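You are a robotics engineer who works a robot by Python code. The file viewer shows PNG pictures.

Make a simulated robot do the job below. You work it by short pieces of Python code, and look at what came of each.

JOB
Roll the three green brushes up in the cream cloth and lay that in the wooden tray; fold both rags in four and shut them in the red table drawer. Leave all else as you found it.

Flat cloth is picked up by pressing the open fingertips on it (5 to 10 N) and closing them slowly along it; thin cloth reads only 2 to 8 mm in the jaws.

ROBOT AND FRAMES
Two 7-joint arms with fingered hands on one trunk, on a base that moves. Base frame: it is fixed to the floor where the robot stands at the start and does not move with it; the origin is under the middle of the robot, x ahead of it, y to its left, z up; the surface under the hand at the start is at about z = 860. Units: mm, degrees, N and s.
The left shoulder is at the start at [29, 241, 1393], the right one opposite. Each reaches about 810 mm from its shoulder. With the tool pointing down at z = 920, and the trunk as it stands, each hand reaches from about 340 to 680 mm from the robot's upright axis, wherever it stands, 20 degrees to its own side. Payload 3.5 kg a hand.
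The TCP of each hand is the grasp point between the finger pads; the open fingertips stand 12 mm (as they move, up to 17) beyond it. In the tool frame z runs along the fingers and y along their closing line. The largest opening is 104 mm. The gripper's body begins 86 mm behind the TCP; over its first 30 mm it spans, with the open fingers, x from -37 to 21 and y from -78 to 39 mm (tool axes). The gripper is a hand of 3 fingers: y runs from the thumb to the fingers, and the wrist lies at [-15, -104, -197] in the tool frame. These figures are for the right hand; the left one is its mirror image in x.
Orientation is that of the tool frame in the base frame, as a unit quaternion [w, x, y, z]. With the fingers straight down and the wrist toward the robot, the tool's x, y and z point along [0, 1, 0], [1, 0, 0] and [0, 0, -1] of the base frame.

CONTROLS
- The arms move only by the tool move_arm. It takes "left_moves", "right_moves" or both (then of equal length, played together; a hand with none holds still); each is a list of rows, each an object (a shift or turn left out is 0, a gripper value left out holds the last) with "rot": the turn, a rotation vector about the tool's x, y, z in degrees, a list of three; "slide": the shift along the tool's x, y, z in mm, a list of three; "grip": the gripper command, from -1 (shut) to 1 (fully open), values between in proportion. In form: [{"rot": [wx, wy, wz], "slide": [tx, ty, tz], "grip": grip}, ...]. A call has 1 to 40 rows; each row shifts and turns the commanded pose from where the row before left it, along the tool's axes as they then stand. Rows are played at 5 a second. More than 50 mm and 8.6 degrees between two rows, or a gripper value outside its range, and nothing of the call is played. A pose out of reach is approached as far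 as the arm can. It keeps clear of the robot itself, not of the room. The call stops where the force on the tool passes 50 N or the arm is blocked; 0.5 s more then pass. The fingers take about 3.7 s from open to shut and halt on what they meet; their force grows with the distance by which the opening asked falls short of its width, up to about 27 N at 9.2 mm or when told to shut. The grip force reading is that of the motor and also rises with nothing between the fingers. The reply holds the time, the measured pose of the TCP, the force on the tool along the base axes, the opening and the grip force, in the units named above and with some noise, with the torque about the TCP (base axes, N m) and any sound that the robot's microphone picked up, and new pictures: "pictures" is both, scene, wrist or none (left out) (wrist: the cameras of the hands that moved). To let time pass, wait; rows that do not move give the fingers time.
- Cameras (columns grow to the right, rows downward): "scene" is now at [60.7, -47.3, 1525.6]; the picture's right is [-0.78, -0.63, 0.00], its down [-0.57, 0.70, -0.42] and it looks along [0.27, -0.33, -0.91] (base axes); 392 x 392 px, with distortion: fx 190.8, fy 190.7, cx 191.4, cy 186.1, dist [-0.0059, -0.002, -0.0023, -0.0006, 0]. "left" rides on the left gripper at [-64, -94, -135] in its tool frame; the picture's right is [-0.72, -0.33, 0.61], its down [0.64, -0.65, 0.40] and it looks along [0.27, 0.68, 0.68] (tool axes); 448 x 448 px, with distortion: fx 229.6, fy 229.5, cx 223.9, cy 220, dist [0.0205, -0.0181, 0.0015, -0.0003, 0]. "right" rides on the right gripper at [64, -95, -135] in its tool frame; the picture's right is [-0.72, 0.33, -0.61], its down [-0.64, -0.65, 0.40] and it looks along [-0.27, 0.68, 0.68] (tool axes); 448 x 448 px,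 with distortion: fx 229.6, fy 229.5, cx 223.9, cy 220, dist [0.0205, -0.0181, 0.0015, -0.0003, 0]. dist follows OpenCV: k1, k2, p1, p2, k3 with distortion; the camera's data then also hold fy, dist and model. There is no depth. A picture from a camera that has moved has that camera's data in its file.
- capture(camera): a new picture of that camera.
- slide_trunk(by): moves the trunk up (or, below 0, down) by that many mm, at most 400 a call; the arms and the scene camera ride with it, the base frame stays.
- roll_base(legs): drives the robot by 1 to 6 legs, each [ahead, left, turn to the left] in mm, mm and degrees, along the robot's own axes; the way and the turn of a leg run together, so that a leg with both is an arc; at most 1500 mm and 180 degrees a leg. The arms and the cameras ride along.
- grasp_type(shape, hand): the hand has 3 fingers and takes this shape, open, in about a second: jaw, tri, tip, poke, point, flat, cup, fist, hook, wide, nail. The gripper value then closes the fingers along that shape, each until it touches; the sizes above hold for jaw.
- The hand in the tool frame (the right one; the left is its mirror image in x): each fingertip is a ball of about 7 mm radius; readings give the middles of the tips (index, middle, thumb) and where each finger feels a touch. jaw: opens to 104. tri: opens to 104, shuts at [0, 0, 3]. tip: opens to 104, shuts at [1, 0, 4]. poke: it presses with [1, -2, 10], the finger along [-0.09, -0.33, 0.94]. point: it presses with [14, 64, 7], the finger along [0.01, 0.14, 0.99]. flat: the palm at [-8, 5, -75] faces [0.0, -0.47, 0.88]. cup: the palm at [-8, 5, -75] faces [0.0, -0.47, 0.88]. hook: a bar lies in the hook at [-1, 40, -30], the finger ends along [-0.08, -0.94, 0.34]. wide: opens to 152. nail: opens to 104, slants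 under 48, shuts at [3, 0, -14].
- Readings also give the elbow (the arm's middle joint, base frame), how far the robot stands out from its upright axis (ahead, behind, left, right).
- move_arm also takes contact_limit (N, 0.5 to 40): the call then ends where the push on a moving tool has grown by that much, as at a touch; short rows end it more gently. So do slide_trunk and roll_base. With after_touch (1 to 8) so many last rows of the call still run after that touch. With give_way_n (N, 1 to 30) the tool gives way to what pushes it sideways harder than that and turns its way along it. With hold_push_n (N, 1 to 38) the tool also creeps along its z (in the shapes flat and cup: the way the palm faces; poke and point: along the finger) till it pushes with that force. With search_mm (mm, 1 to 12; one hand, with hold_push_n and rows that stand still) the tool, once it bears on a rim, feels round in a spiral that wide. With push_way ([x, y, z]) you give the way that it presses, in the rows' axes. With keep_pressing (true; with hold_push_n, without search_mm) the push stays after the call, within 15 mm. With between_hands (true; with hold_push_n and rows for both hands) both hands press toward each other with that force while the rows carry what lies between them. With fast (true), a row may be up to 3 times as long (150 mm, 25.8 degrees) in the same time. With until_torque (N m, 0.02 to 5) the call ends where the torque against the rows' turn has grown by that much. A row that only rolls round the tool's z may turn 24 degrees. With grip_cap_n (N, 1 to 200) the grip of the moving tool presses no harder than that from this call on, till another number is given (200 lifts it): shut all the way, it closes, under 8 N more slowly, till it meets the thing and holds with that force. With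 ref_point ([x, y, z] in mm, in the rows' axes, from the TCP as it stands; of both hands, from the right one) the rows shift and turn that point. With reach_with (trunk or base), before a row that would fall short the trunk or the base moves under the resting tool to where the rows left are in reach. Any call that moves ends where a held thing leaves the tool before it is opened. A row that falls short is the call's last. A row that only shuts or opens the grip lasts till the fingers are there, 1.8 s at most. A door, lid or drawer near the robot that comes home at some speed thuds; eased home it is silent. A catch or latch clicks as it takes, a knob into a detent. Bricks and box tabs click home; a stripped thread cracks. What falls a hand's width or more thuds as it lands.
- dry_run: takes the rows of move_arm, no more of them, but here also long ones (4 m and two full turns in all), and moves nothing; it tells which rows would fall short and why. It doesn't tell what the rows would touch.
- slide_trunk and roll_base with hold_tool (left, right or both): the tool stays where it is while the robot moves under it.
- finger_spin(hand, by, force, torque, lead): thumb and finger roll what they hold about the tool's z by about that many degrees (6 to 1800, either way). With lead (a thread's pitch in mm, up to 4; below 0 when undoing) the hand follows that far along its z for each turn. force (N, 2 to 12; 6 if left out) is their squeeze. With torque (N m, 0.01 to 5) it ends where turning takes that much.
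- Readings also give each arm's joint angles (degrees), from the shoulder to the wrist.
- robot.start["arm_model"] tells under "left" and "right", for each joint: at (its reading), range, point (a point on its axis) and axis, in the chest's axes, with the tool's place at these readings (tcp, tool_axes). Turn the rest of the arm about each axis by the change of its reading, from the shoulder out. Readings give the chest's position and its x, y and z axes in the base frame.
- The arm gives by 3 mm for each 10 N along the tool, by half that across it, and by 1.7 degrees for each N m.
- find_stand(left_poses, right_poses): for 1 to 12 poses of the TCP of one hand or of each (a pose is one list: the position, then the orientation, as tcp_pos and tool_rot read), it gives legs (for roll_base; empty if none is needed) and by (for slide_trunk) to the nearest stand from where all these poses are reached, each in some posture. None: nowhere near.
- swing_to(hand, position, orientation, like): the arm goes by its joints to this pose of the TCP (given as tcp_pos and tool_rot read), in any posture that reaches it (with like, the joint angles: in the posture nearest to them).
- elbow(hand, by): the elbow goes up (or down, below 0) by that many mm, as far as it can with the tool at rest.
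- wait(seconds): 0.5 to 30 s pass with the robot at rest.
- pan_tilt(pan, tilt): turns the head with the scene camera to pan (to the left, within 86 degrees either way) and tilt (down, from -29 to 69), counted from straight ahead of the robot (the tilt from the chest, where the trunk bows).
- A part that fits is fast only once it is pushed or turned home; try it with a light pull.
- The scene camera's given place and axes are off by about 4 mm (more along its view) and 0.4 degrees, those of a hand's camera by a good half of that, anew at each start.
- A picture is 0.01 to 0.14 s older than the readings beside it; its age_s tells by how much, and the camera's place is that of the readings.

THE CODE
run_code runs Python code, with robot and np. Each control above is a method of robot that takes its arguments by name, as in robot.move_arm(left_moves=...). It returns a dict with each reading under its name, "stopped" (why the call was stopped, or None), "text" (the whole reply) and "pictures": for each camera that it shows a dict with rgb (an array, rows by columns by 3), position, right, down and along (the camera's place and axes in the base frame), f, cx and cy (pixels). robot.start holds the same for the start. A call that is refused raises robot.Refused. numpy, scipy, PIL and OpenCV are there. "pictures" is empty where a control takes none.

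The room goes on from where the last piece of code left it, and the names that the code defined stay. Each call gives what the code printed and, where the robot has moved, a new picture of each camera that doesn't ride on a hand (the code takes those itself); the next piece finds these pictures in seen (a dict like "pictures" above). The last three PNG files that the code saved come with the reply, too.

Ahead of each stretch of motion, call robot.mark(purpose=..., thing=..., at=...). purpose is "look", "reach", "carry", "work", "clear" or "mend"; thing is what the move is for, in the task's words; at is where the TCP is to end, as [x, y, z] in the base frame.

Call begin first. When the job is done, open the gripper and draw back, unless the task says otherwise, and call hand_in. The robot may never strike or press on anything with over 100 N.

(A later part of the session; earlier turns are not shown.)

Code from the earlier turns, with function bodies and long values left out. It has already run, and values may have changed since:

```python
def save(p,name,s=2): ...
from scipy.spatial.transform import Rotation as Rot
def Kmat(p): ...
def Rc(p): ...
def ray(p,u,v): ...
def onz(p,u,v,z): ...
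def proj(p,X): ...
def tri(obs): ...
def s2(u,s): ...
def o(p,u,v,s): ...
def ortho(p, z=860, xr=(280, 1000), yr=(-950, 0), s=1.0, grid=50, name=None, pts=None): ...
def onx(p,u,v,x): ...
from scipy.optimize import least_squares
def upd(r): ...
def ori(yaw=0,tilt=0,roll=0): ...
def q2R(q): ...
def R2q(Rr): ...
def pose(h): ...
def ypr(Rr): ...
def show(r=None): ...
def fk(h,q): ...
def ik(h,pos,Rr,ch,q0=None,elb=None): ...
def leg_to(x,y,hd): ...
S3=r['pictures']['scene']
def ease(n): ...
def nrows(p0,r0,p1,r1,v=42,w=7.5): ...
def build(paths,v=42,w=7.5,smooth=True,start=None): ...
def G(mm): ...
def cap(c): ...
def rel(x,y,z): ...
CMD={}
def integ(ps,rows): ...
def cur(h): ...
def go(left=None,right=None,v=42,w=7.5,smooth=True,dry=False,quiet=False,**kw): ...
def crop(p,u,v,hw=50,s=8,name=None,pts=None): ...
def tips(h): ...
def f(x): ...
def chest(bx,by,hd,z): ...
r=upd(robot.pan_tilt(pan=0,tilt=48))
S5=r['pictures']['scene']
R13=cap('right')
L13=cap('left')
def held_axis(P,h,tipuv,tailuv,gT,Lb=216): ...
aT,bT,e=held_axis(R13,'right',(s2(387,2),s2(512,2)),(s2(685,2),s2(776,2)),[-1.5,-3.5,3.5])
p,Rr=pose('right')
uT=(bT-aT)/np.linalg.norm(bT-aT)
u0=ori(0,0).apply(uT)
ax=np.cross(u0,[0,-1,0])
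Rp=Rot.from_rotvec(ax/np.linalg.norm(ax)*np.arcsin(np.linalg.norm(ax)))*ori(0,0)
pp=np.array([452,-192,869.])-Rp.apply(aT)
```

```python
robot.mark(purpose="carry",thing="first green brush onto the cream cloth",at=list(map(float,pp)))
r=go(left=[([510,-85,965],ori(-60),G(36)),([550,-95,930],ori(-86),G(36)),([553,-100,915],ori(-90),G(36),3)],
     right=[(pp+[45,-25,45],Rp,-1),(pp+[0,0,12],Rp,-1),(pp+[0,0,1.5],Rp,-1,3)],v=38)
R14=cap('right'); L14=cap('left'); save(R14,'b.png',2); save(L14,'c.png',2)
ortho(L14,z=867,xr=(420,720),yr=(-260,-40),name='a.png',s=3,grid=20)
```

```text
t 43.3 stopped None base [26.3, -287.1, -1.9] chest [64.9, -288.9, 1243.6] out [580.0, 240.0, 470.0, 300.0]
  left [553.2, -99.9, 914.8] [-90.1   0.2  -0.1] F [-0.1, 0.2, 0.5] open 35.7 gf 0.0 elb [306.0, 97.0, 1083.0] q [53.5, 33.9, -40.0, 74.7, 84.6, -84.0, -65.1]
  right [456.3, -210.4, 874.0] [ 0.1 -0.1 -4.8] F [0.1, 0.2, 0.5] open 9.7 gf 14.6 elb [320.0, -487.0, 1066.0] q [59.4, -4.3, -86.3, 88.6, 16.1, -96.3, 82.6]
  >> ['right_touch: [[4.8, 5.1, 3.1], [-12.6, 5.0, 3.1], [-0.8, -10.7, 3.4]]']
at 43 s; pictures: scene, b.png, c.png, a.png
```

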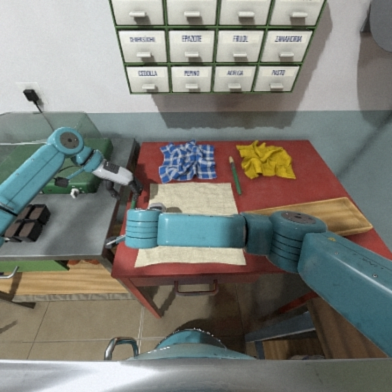

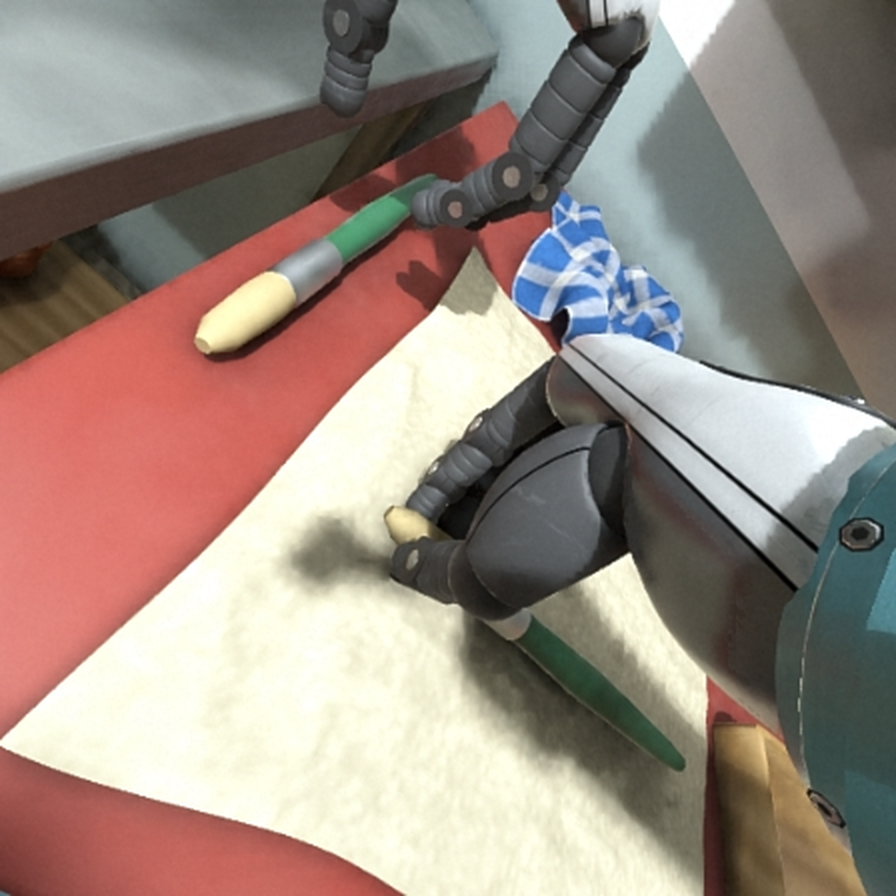

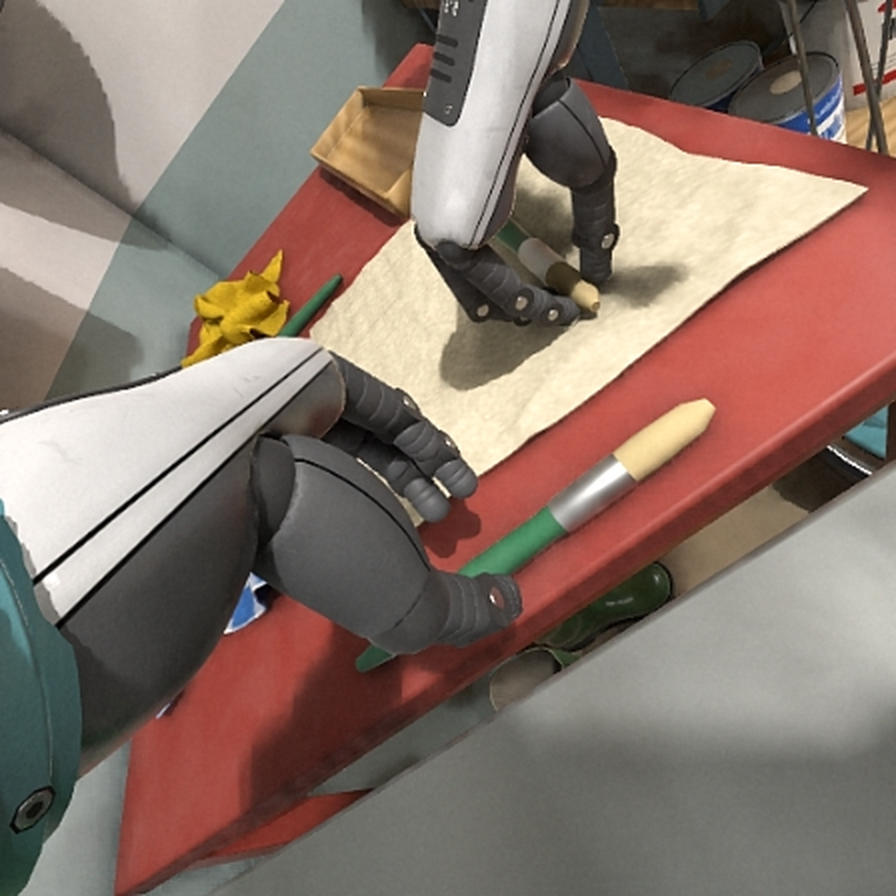

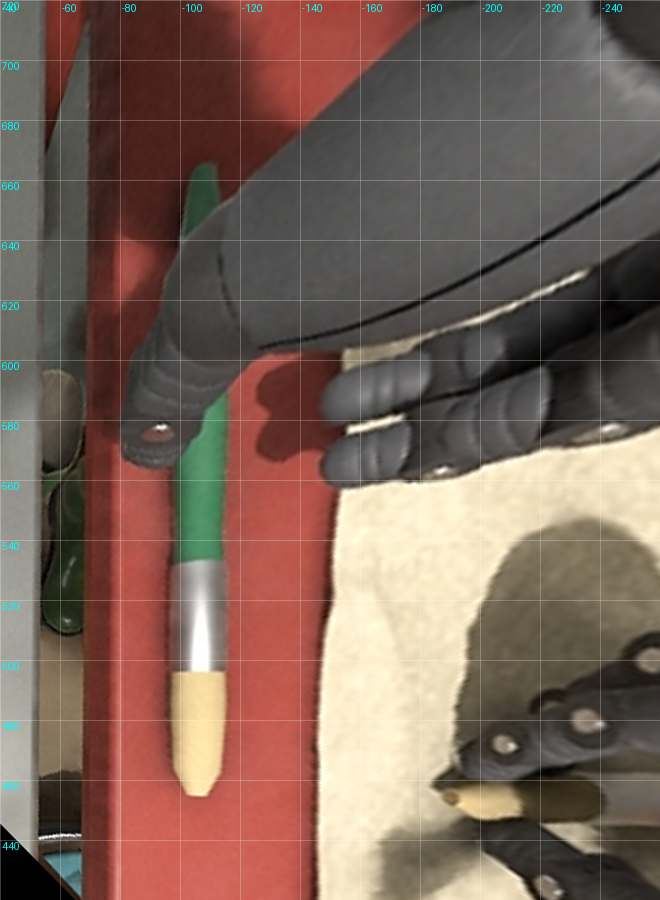

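```python
p,Rr=pose('right'); B3=ori(90,0,-22)
lm=[([555,-106.5,890],ori(-90),G(36),3),([555,-106.5,874],ori(-90),G(36),2),([555,-106.5,873.5],ori(-90),-1),([555,-106.5,873.5],ori(-90),-1)]
rm=[(p+[0,0,1],Rr,G(30),3),(p+[10,-10,45],ori(5),G(30),2),([610,-430,935],ori(65,0,-10),G(32)),([668,-482,905],B3,G(32))]
go(left=lm,right=rm,dry=True)
robot.mark(purpose="reach",thing="second and third green brush",at=[555,-106.5,873.5])
r=go(left=lm,right=rm,grip_cap_n=12)
R15=cap('right'); L15=cap('left'); save(R15,'b.png',2); save(L15,'c.png',2)
ortho(R15,z=867,xr=(560,860),yr=(-600,-380),name='a.png',s=3,grid=20)
```

```text
19 rows; every row is in reach
left fingertips at the last pose, as now bent (base frame): [[549.0, -131.0, 869.0], [566.0, -131.0, 869.0], [555.0, -80.0, 870.0]]
right fingertips at the last pose, as now bent (base frame): [[666.0, -474.0, 900.0], [680.0, -471.0, 907.0], [670.0, -498.0, 905.0]]
t 47.6 stopped None base [26.3, -287.1, -1.9] chest [64.8, -289.0, 1242.9] out [670.0, 240.0, 460.0, 420.0]
  left [554.5, -106.8, 873.3] [-90.   -0.3   0. ] F [0.1, -0.3, 1.9] open 11.4 gf 12.3 elb [304.0, 84.0, 1069.0] q [51.4, 31.3, -41.3, 70.0, 82.4, -80.3, -69.0]
  right [668.1, -481.5, 906.0] [ 90.    0.1 -22.1] F [-0.2, -0.3, 0.0] open 33.8 gf 0.1 elb [338.0, -645.0, 1141.0] q [73.2, 25.7, -71.3, 47.6, 105.0, -55.6, -92.9]
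  >> ['left_touch: [[-6.3, 7.5, 4.1], [10.9, 7.2, 4.0], [0.6, -8.3, 2.6]]']
at 48 s; pictures: scene, b.png, c.png, a.png
```

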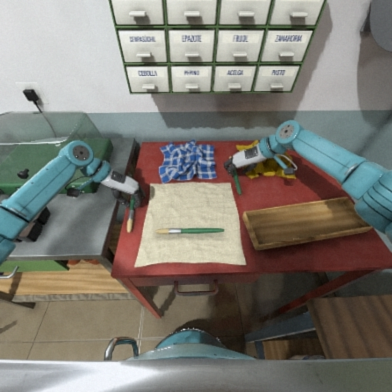

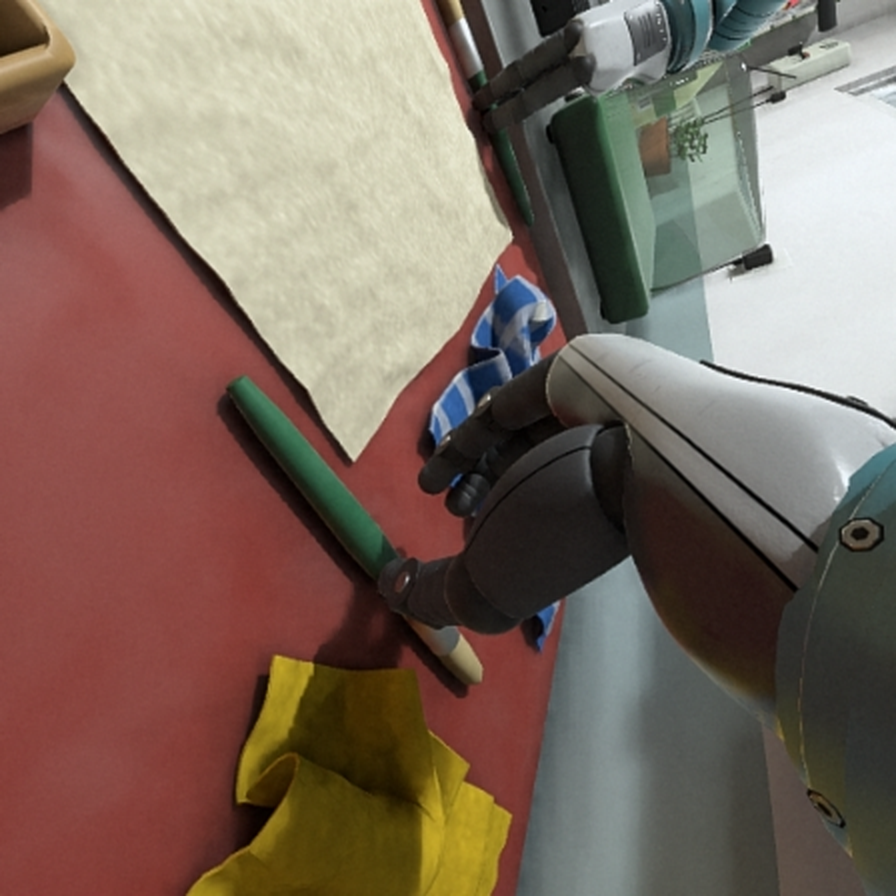

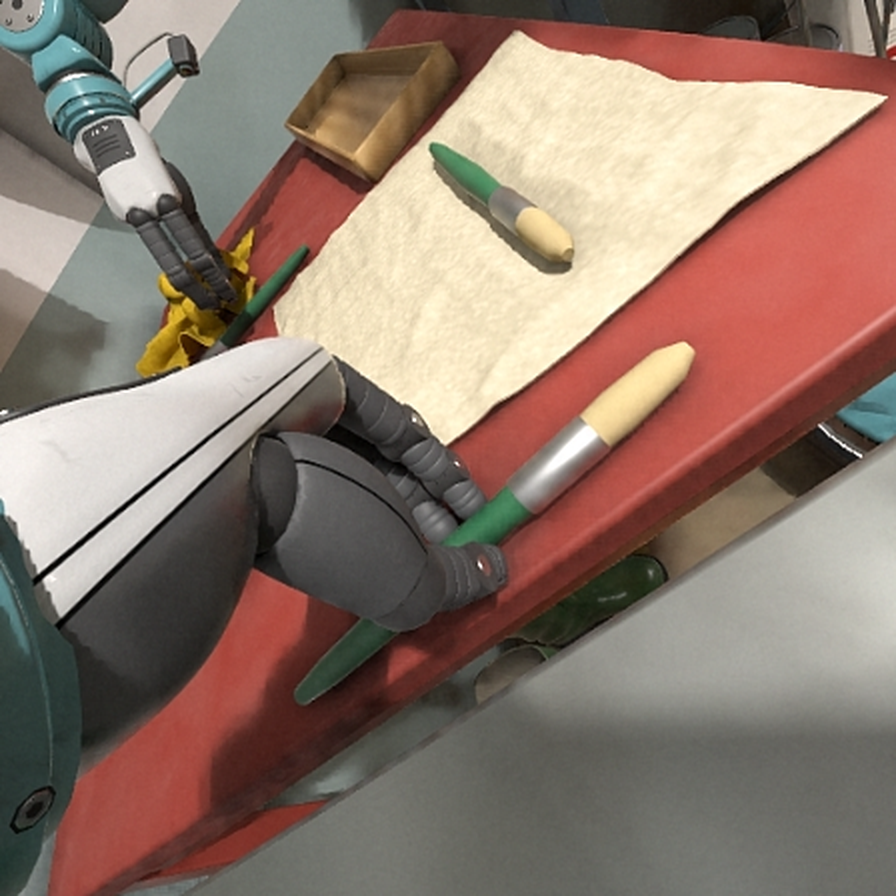

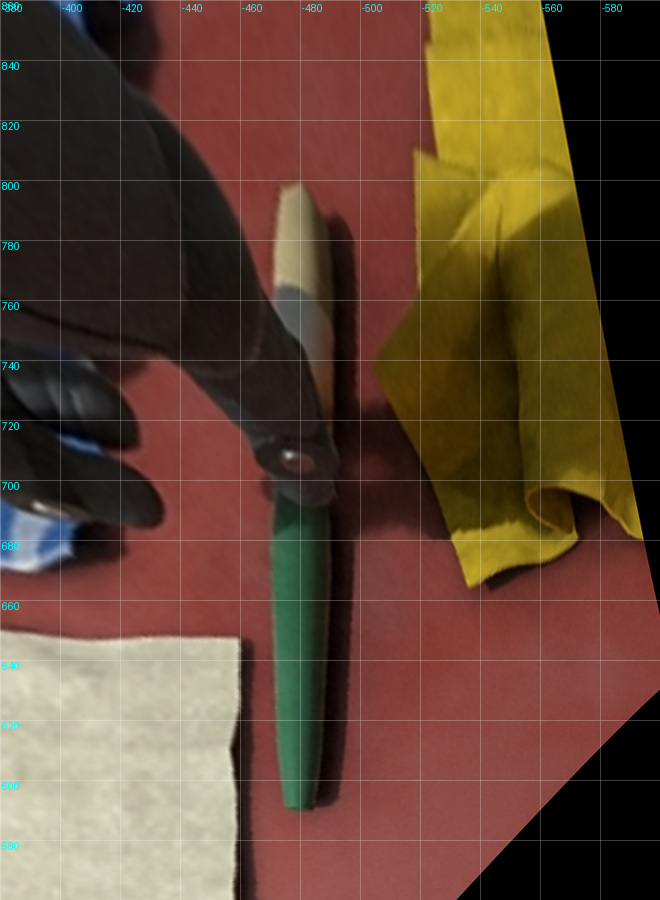

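```python
print('first brush',onz(L15,s2(570,2),s2(256,2),868),onz(L15,s2(432,2),s2(147,2),867))
lm=[([553,-110,910],ori(-88),-1),([520,-230,925],ori(-35),-1),([485,-303,897],ori(0),-1),([483,-304,877],ori(0),-1,3)]
rm=[([674,-480,890],B3,G(32)),([676,-480,874.3],B3,G(32)),([676,-480,874.3],B3,-1),([676,-480,874.3],B3,-1,3)]
go(left=lm,right=rm,dry=True)
robot.mark(purpose="carry",thing="second green brush onto the cream cloth",at=[483,-304,877])
r=go(left=lm,right=rm)
R16=cap('right'); L16=cap('left'); save(R16,'b.png',2); save(L16,'c.png',2)
ortho(L16,z=868,xr=(330,680),yr=(-500,-120),name='a.png',s=2.5,grid=20)
```

```text
first brush [ 454.80723215 -187.69602475  868.        ] [ 451.58246459 -398.24717369  867.        ]
17 rows; every row is in reach
left fingertips at the last pose, as now bent (base frame): [[497.0, -309.0, 873.0], [496.0, -293.0, 873.0], [470.0, -305.0, 874.0]]
right fingertips at the last pose, as now bent (base frame): [[672.0, -457.0, 868.0], [688.0, -457.0, 875.0], [678.0, -504.0, 872.0]]
t 51.5 stopped None base [26.3, -287.1, -1.9] chest [64.9, -288.9, 1242.9] out [670.0, 240.0, 310.0, 380.0]
  left [483.6, -304.0, 877.2] [ 0.2 -0.  -0.2] F [-0.5, -0.5, 0.1] open 12.7 gf 11.8 elb [256.0, -54.0, 985.0] q [35.1, 4.6, -55.3, 102.4, -4.3, -95.2, 56.8]
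  right [676.3, -479.9, 875.0] [ 89.9   0.  -22.3] F [-0.1, 0.0, 1.9] open 12.7 gf 8.3 elb [346.0, -615.0, 1130.0] q [71.5, 19.6, -69.0, 35.4, 106.2, -55.9, -101.4]
  >> ['left_touch: [[-6.1, 8.6, 2.8], [10.0, 5.3, 4.6], [0.1, -9.6, 3.6]]', 'right_touch: [[7.1, 7.8, 6.8], [-9.8, 5.2, 6.1], [-0.1, -10.8, 2.8]]']
at 51 s; pictures: scene, b.png, c.png, a.png
```

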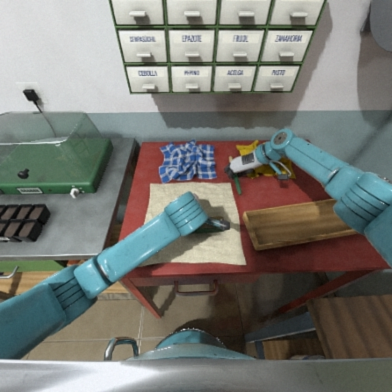

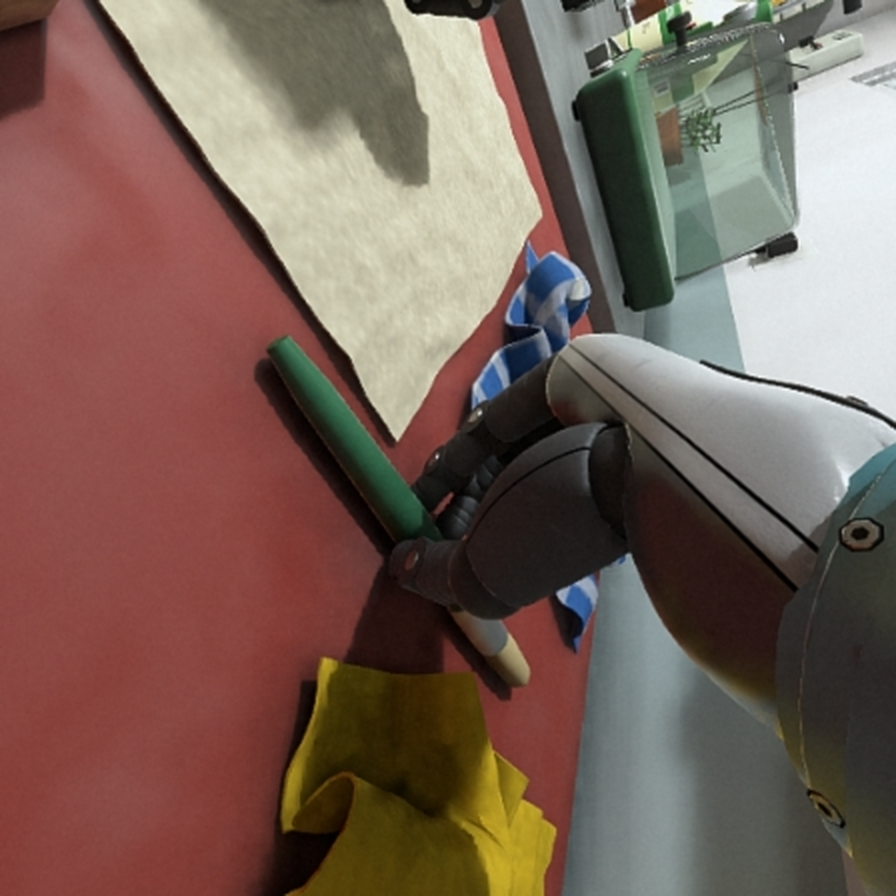

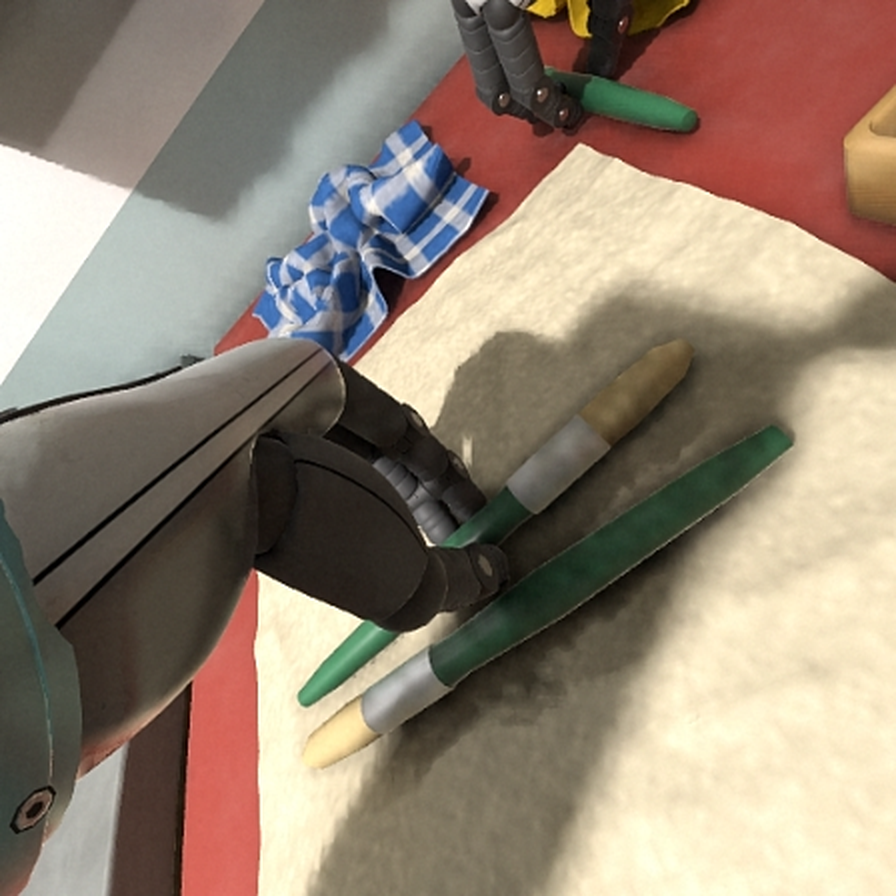

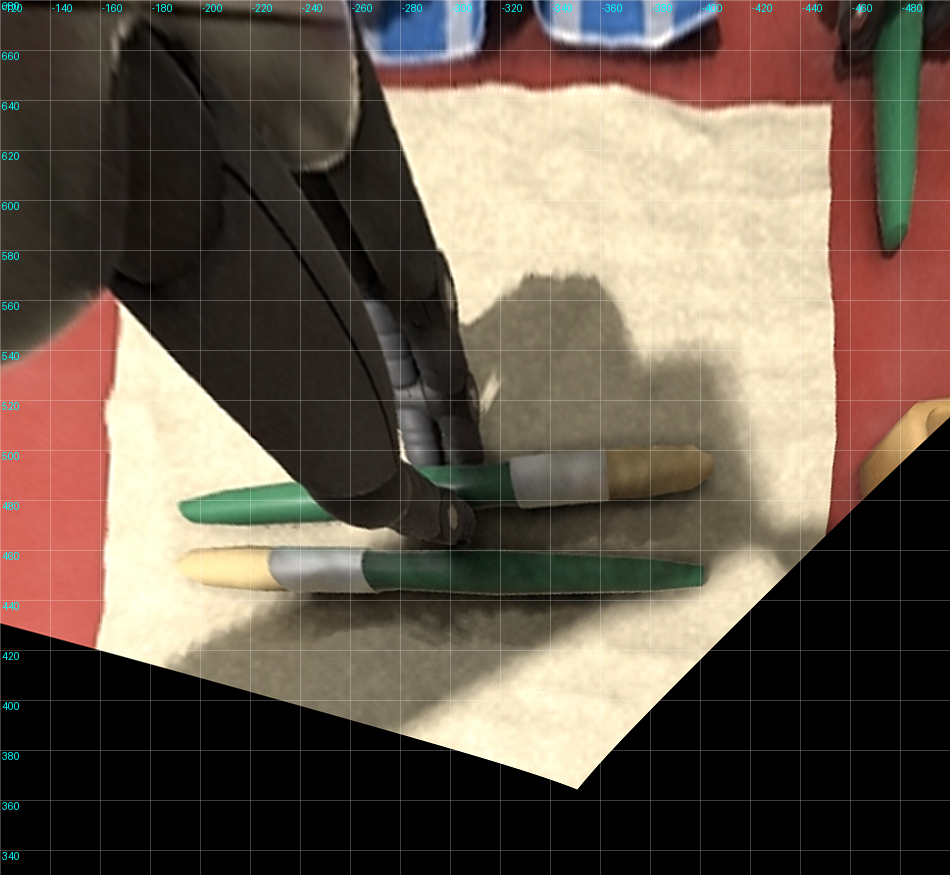

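```python
RP=ori(0,12,-22)
lm=[([483,-304,875],ori(-4),-1,1),([485,-304,875],ori(-4),G(24),3),([480,-285,925],ori(-4),G(30)),([420,-50,945],ori(-10),G(40)),([415,-45,945],ori(-10),G(40)),([415,-45,945],ori(-10),G(40))]
rm=[([675,-480,885],B3,-1,1),([668,-478,915],ori(88,0,-22),-1,3),([630,-455,935],ori(65,0,-22),-1),([470,-320,920],ori(12,8,-22),-1),([423,-278,890],RP,-1),([430,-278,877.5],RP,-1,3)]
go(left=lm,right=rm,dry=True)
robot.mark(purpose="carry",thing="third green brush onto the cream cloth",at=[430,-278,877.5])
r=go(left=lm,right=rm)
R17=cap('right'); L17=cap('left'); save(R17,'b.png',2); save(L17,'c.png',2)
ortho(R17,z=868,xr=(330,680),yr=(-500,-120),name='a.png',s=2.5,grid=20)
```

```text
21 rows; every row is in reach
left fingertips at the last pose, as now bent (base frame): [[426.0, -52.0, 942.0], [428.0, -36.0, 941.0], [401.0, -43.0, 942.0]]
right fingertips at the last pose, as now bent (base frame): [[442.0, -275.0, 874.0], [439.0, -290.0, 881.0], [414.0, -280.0, 872.0]]
t 56.4 stopped None base [26.3, -287.1, -1.9] chest [64.9, -289.0, 1243.0] out [440.0, 240.0, 560.0, 300.0]
  left [415.4, -45.1, 945.6] [-10.2   0.2  -0.1] F [-0.3, 0.1, -0.2] open 39.3 gf 0.0 elb [140.0, 193.0, 1066.0] q [9.3, 55.6, -17.4, 141.7, 33.1, -81.5, 42.0]
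  right [429.9, -279.2, 877.6] [  0.4  11.7 -22.2] F [-1.4, 0.3, 1.1] open 11.6 gf 8.3 elb [262.0, -496.0, 1004.0] q [42.8, -2.3, -82.5, 97.5, -17.4, -113.1, 64.2]
  >> ['right_touch: [[6.2, 6.5, 3.0], [-11.0, 5.6, 7.9], [0.1, -10.3, 3.4]]']
at 56 s; pictures: scene, b.png, c.png, a.png
```

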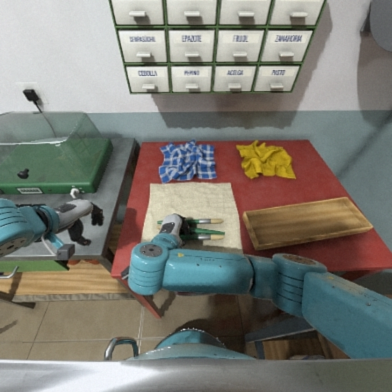

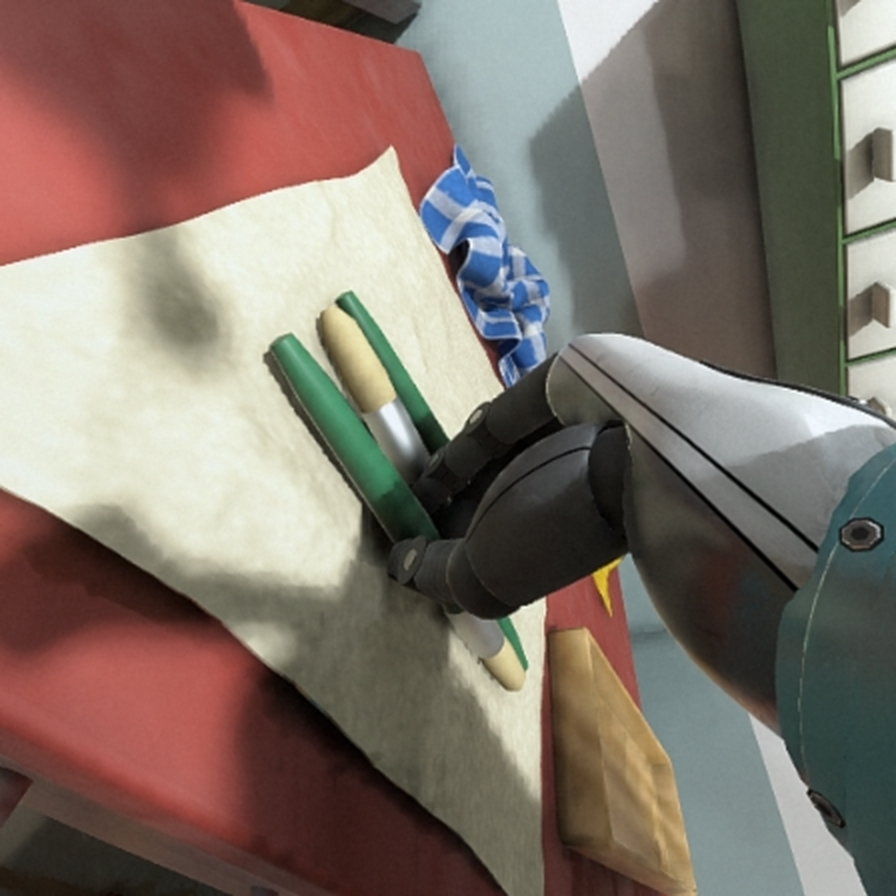

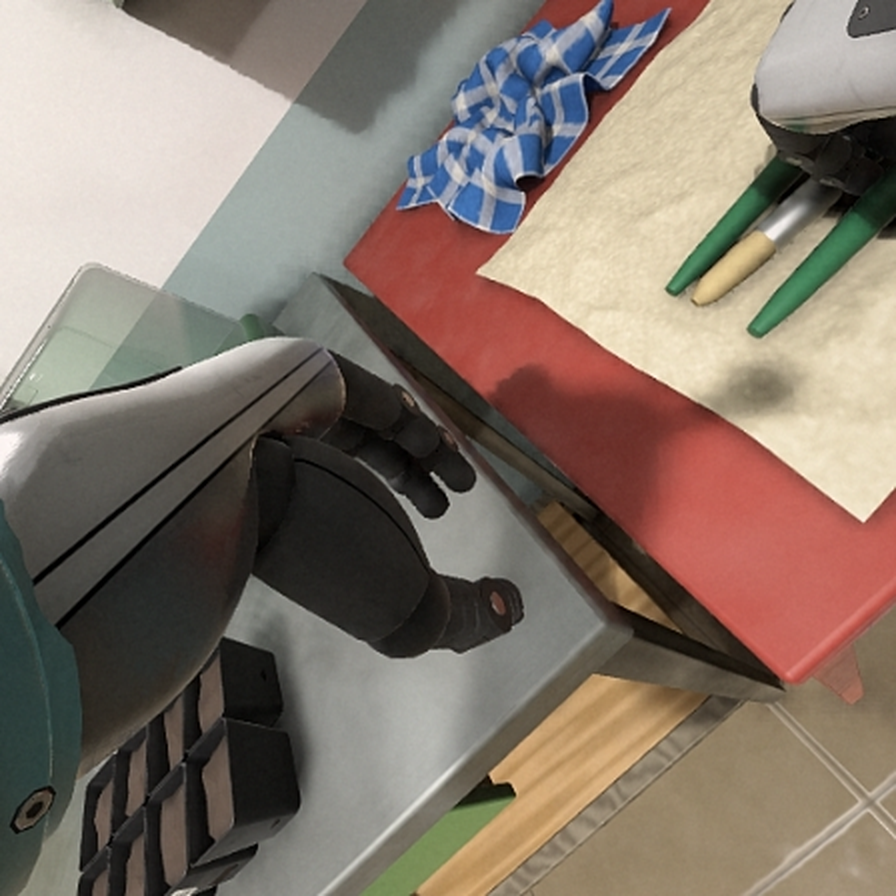

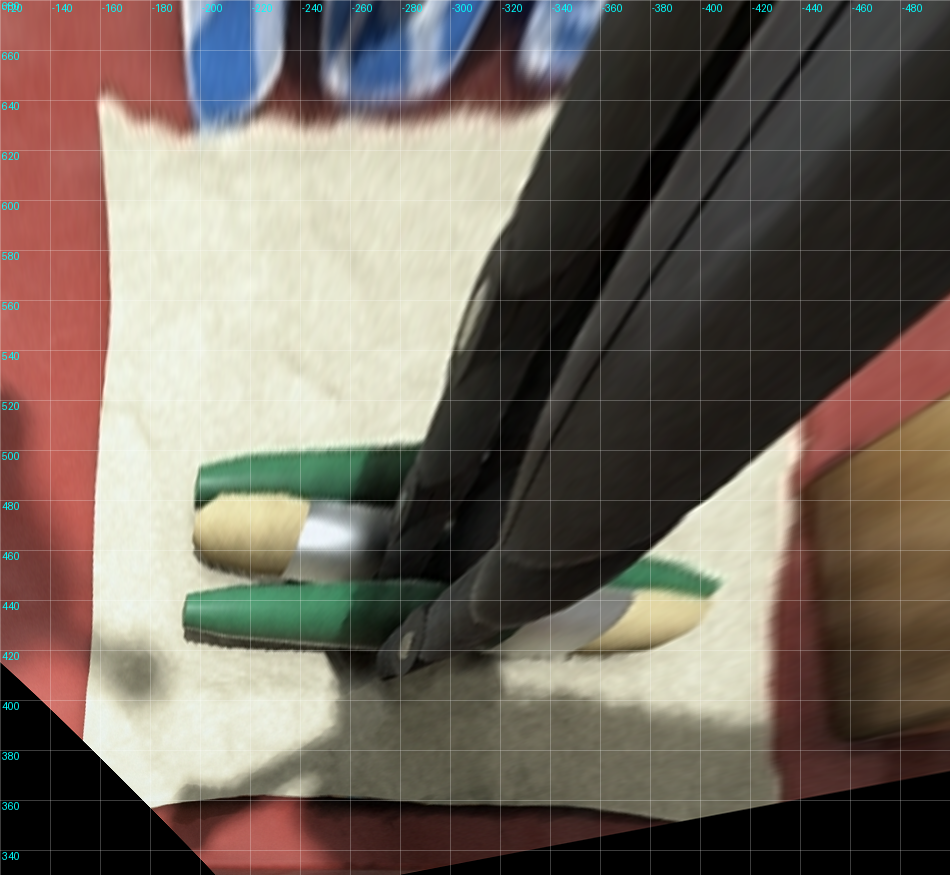

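```python
p,Rr=pose('right'); O=ori(0,-1)
lm=[([415,-45,945],ori(-10),G(40),3),([412,-55,940],ori(-8),G(36),2),([395,-140,915],ori(-2),G(36)),([384,-176,884],O,G(36),3)]
rm=[(p+[3,0,0],Rr,G(23),3),(p+[-2,-5,35],ori(0,10,-18),G(28),2),([390,-400,912],ori(0,2,-3),G(36)),([380,-416,884],O,G(36),3)]
go(left=lm,right=rm,dry=True)
robot.mark(purpose="reach",thing="near edge of the cream cloth",at=[380,-416,873])
r=go(left=lm,right=rm)
R18=cap('right'); L18=cap('left'); save(L18,'c.png',2)
ortho(R18,z=861,xr=(300,680),yr=(-500,-120),name='a.png',s=2.5,grid=20,pts=tips('right'))
ortho(L18,z=861,xr=(300,680),yr=(-500,-120),name='b.png',s=2.5,grid=20,pts=tips('left'))
```

```text
11 rows; every row is in reach
left fingertips at the last pose, as now bent (base frame): [[411.0, -181.0, 879.0], [411.0, -164.0, 879.0], [356.0, -176.0, 881.0]]
right fingertips at the last pose, as now bent (base frame): [[390.0, -410.0, 880.0], [387.0, -427.0, 881.0], [363.0, -416.0, 881.0]]
t 58.9 stopped None base [26.3, -287.0, -1.9] chest [65.1, -288.9, 1242.5] out [420.0, 240.0, 430.0, 450.0]
  left [383.7, -176.3, 883.0] [ 0.3 -1.1  0.4] F [0.2, 0.4, -0.2] open 35.7 gf 0.0 elb [166.0, 65.0, 969.0] q [16.0, 26.7, -48.2, 135.9, -4.1, -100.9, 54.3]
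  right [379.4, -416.1, 883.8] [ 0.  -1.1  0.1] F [0.0, 0.1, 0.1] open 34.6 gf 0.0 elb [168.0, -670.0, 988.0] q [22.9, 31.4, -54.3, 135.4, 2.1, -98.2, 59.0]
at 59 s; pictures: scene, c.png, a.png, b.png
```

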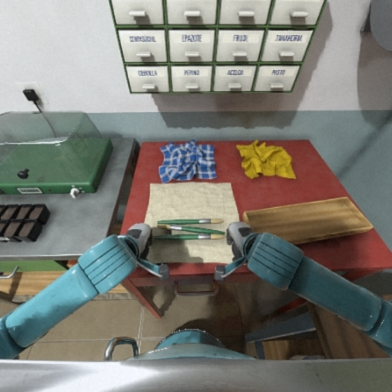

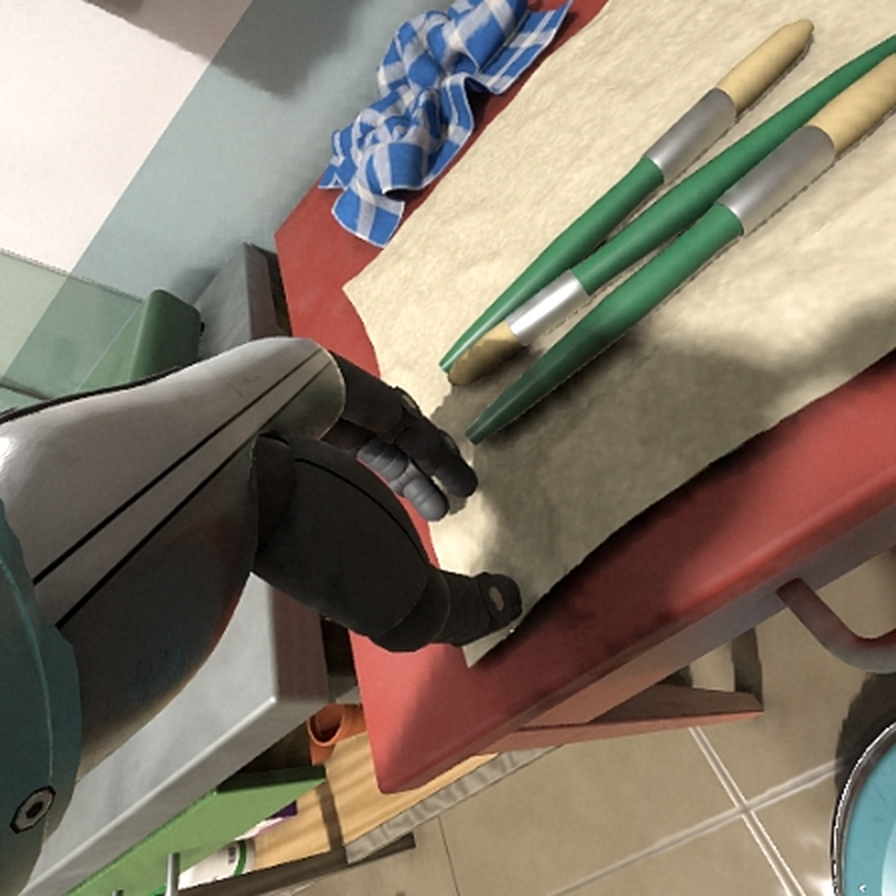

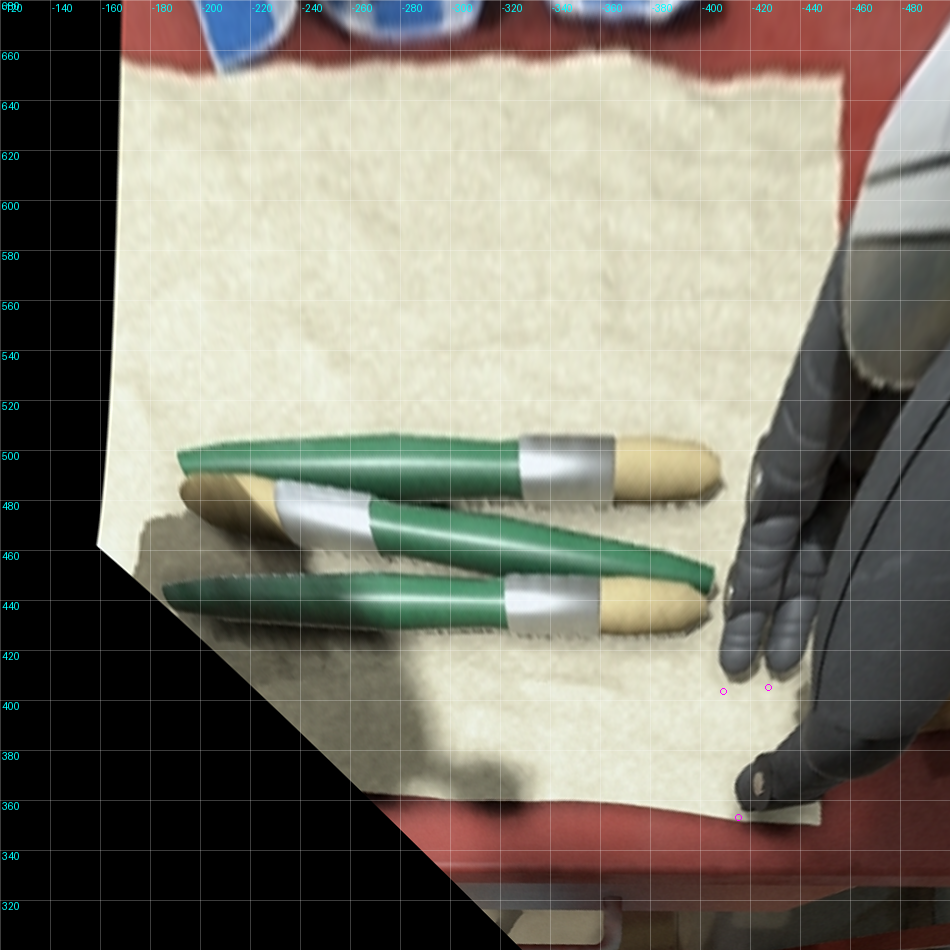

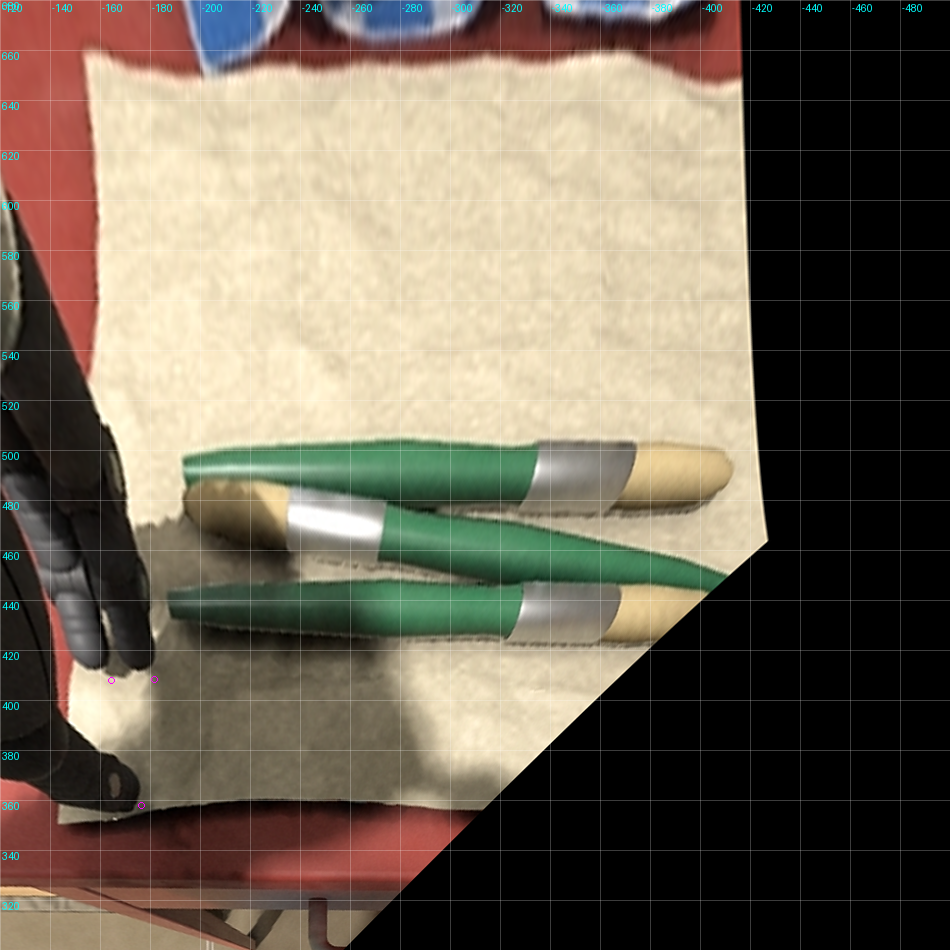

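```python
def still(n,g0=None,g1=None):
    if g0 is None: return [{'slide':[0,0,0]} for _ in range(n)]
    return [{'slide':[0,0,0],'grip':float(g0+(g1-g0)*(i+1)/n)} for i in range(n)]
def raw(left=None,right=None,quiet=False,**kw):
    a={}
    if left: a['left_moves']=left; CMD.pop('left',None)
    if right: a['right_moves']=right; CMD.pop('right',None)
    r=upd(robot.move_arm(**a,**kw))
    if not quiet: show(r)
    ex=[l for l in r['text'].split('\n') if 'touch' in l or 'push' in l or 'sound' in l or 'fingertips' in l]
    print('  >>',ex); return r
robot.mark(purpose="work",thing="pinch the near edge of the cream cloth",at=[384,-416,873])
r=go(left=[([388,-174,873.5],O,G(36),2)],right=[([384,-417,873.5],O,G(36),2)],quiet=True,grip_cap_n=200)
rows=still(4,G(36),G(36))+still(10,G(36),-1)+still(2,-1,-1)
r=raw(left=rows,right=rows,hold_push_n=6)
R19=cap('right'); L19=cap('left'); save(L19,'b.png',2); save(R19,'c.png',2)
```

```text
t 61.6 stopped stopped in row 6 (left hand): the held thing left the tool; the commanded pose is now the measured one base [26.3, -287.1, -1.9] chest [65.0, -288.9, 1242.4] out [420.0, 240.0, 440.0, 450.0]
  left [388.5, -173.9, 871.6] [-0.3 -0.6 -0.2] F [0.3, -0.2, 0.8] open 24.9 gf 11.3 elb [160.0, 72.0, 971.0] q [14.8, 28.1, -47.7, 134.2, -3.8, -96.5, 54.5]
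  right [384.7, -416.4, 871.2] [ 0.  -0.6  0.1] F [0.3, 0.6, 1.0] open 20.5 gf 11.5 elb [164.0, -672.0, 987.0] q [22.1, 31.7, -54.7, 133.0, 1.1, -95.0, 59.1]
  >> ['left_fingertips: [[-6.4, 16.2, 1.9], [10.8, 18.8, 3.3], [-0.8, -12.3, 0.4]]', 'right_fingertips: [[5.9, 11.1, 1.7], [-10.7, 16.5, 2.4], [2.2, -6.2, -1.4]]']
at 62 s; pictures: scene, b.png, c.png
```

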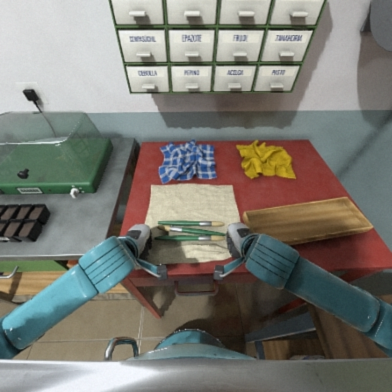

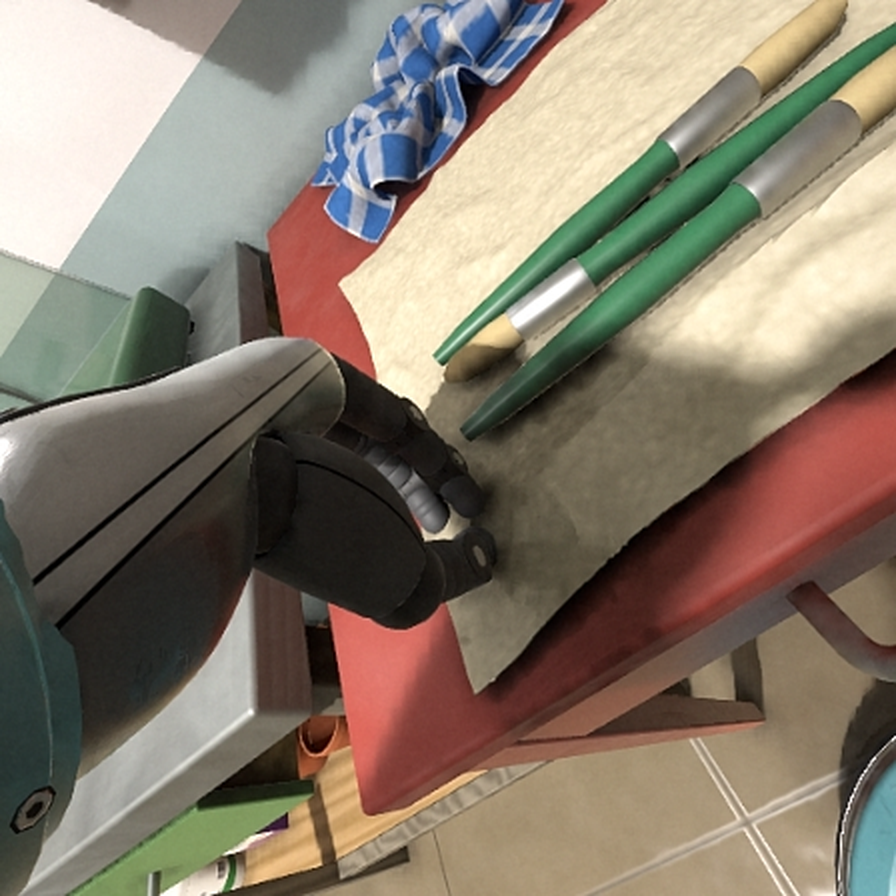

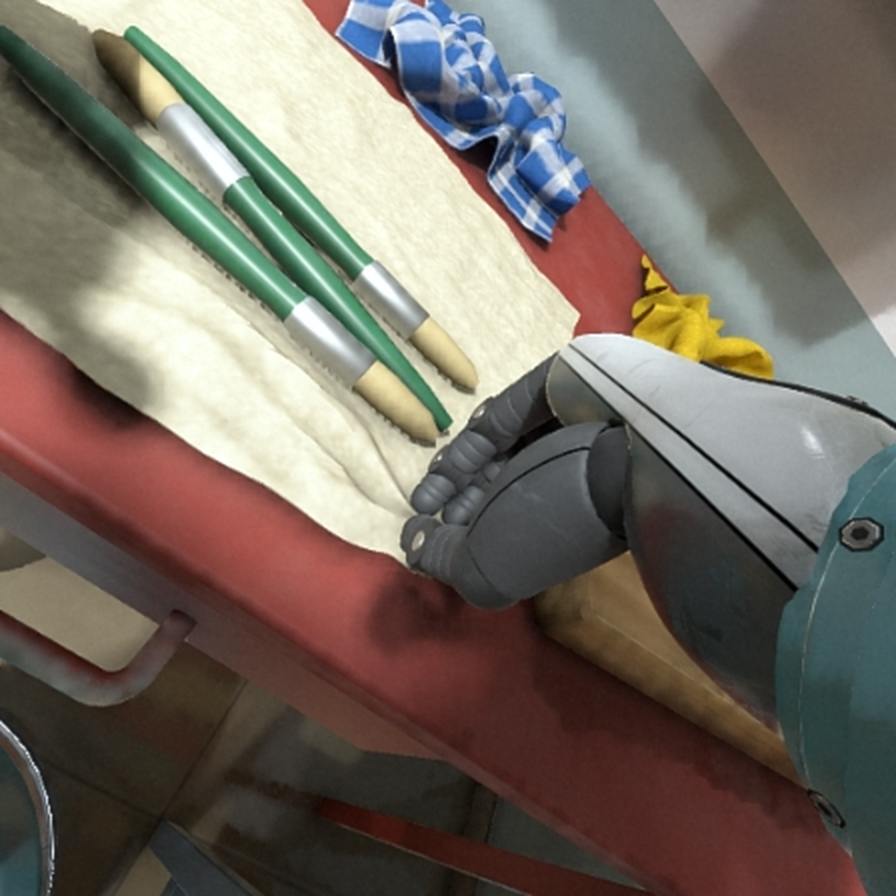

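```python
print(r['text'])
crop(L19,235,280,60,7,'a.png',pts=tips('left')); crop(R19,215,260,60,7,'b.png',pts=tips('right'))
S6=cap('scene'); ortho(S6,z=861,xr=(300,700),yr=(-520,-100),name='c.png',s=2,grid=20)
```

```text
time: 61.6
left_tcp_pos: [388.5, -173.9, 871.6]
left_tool_rot: [-0.003, 0.709, 0.705, -0.005]
left_wrist_force: [0.3, -0.2, 0.8]
left_mean force: [0.56, 0.18, 4.75]
left_ft_torque: [-0.01, 0.01, 0.01]
left_opening: 24.9
left_gripper_force: 11.3
left_shape: jaw
left_fingertips: [[-6.4, 16.2, 1.9], [10.8, 18.8, 3.3], [-0.8, -12.3, 0.4]]
left_joint angles: [14.8, 28.1, -47.7, 134.2, -3.8, -96.5, 54.5]
left_elbow: [160.0, 72.0, 971.0]
right_tcp_pos: [384.7, -416.4, 871.2]
right_tool_rot: [-0.004, 0.707, 0.707, -0.003]
right_wrist_force: [0.3, 0.6, 1.0]
right_mean force: [0.08, -0.03, 4.68]
right_ft_torque: [-0.04, 0.02, -0.01]
right_opening: 20.5
right_gripper_force: 11.5
right_shape: jaw
right_fingertips: [[5.9, 11.1, 1.7], [-10.7, 16.5, 2.4], [2.2, -6.2, -1.4]]
right_joint angles: [22.1, 31.7, -54.7, 133.0, 1.1, -95.0, 59.1]
right_elbow: [164.0, -672.0, 987.0]
left joints allow a turn about the tool's z of: [270.0, -40.0]
right joints allow a turn about the tool's z of: [50.0, -260.0]
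trunk travel left (down, up): [-336.0, 418.0]
robot x, y, heading: [26.3, -287.1, -1.9]
stands out: [420.0, 240.0, 440.0, 450.0]
chest position: [65.0, -288.9, 1242.4]
chest axes: [[0.9944, -0.0337, -0.0999], [0.0338, 0.9994, 0.0], [0.0999, -0.0034, 0.995]]
head pan, tilt: [-0.1, 48.0]
stopped in row 6 (left hand): the held thing left the tool; the commanded pose is now the measured one
at 63 s; pictures: a.png, b.png, c.png
```

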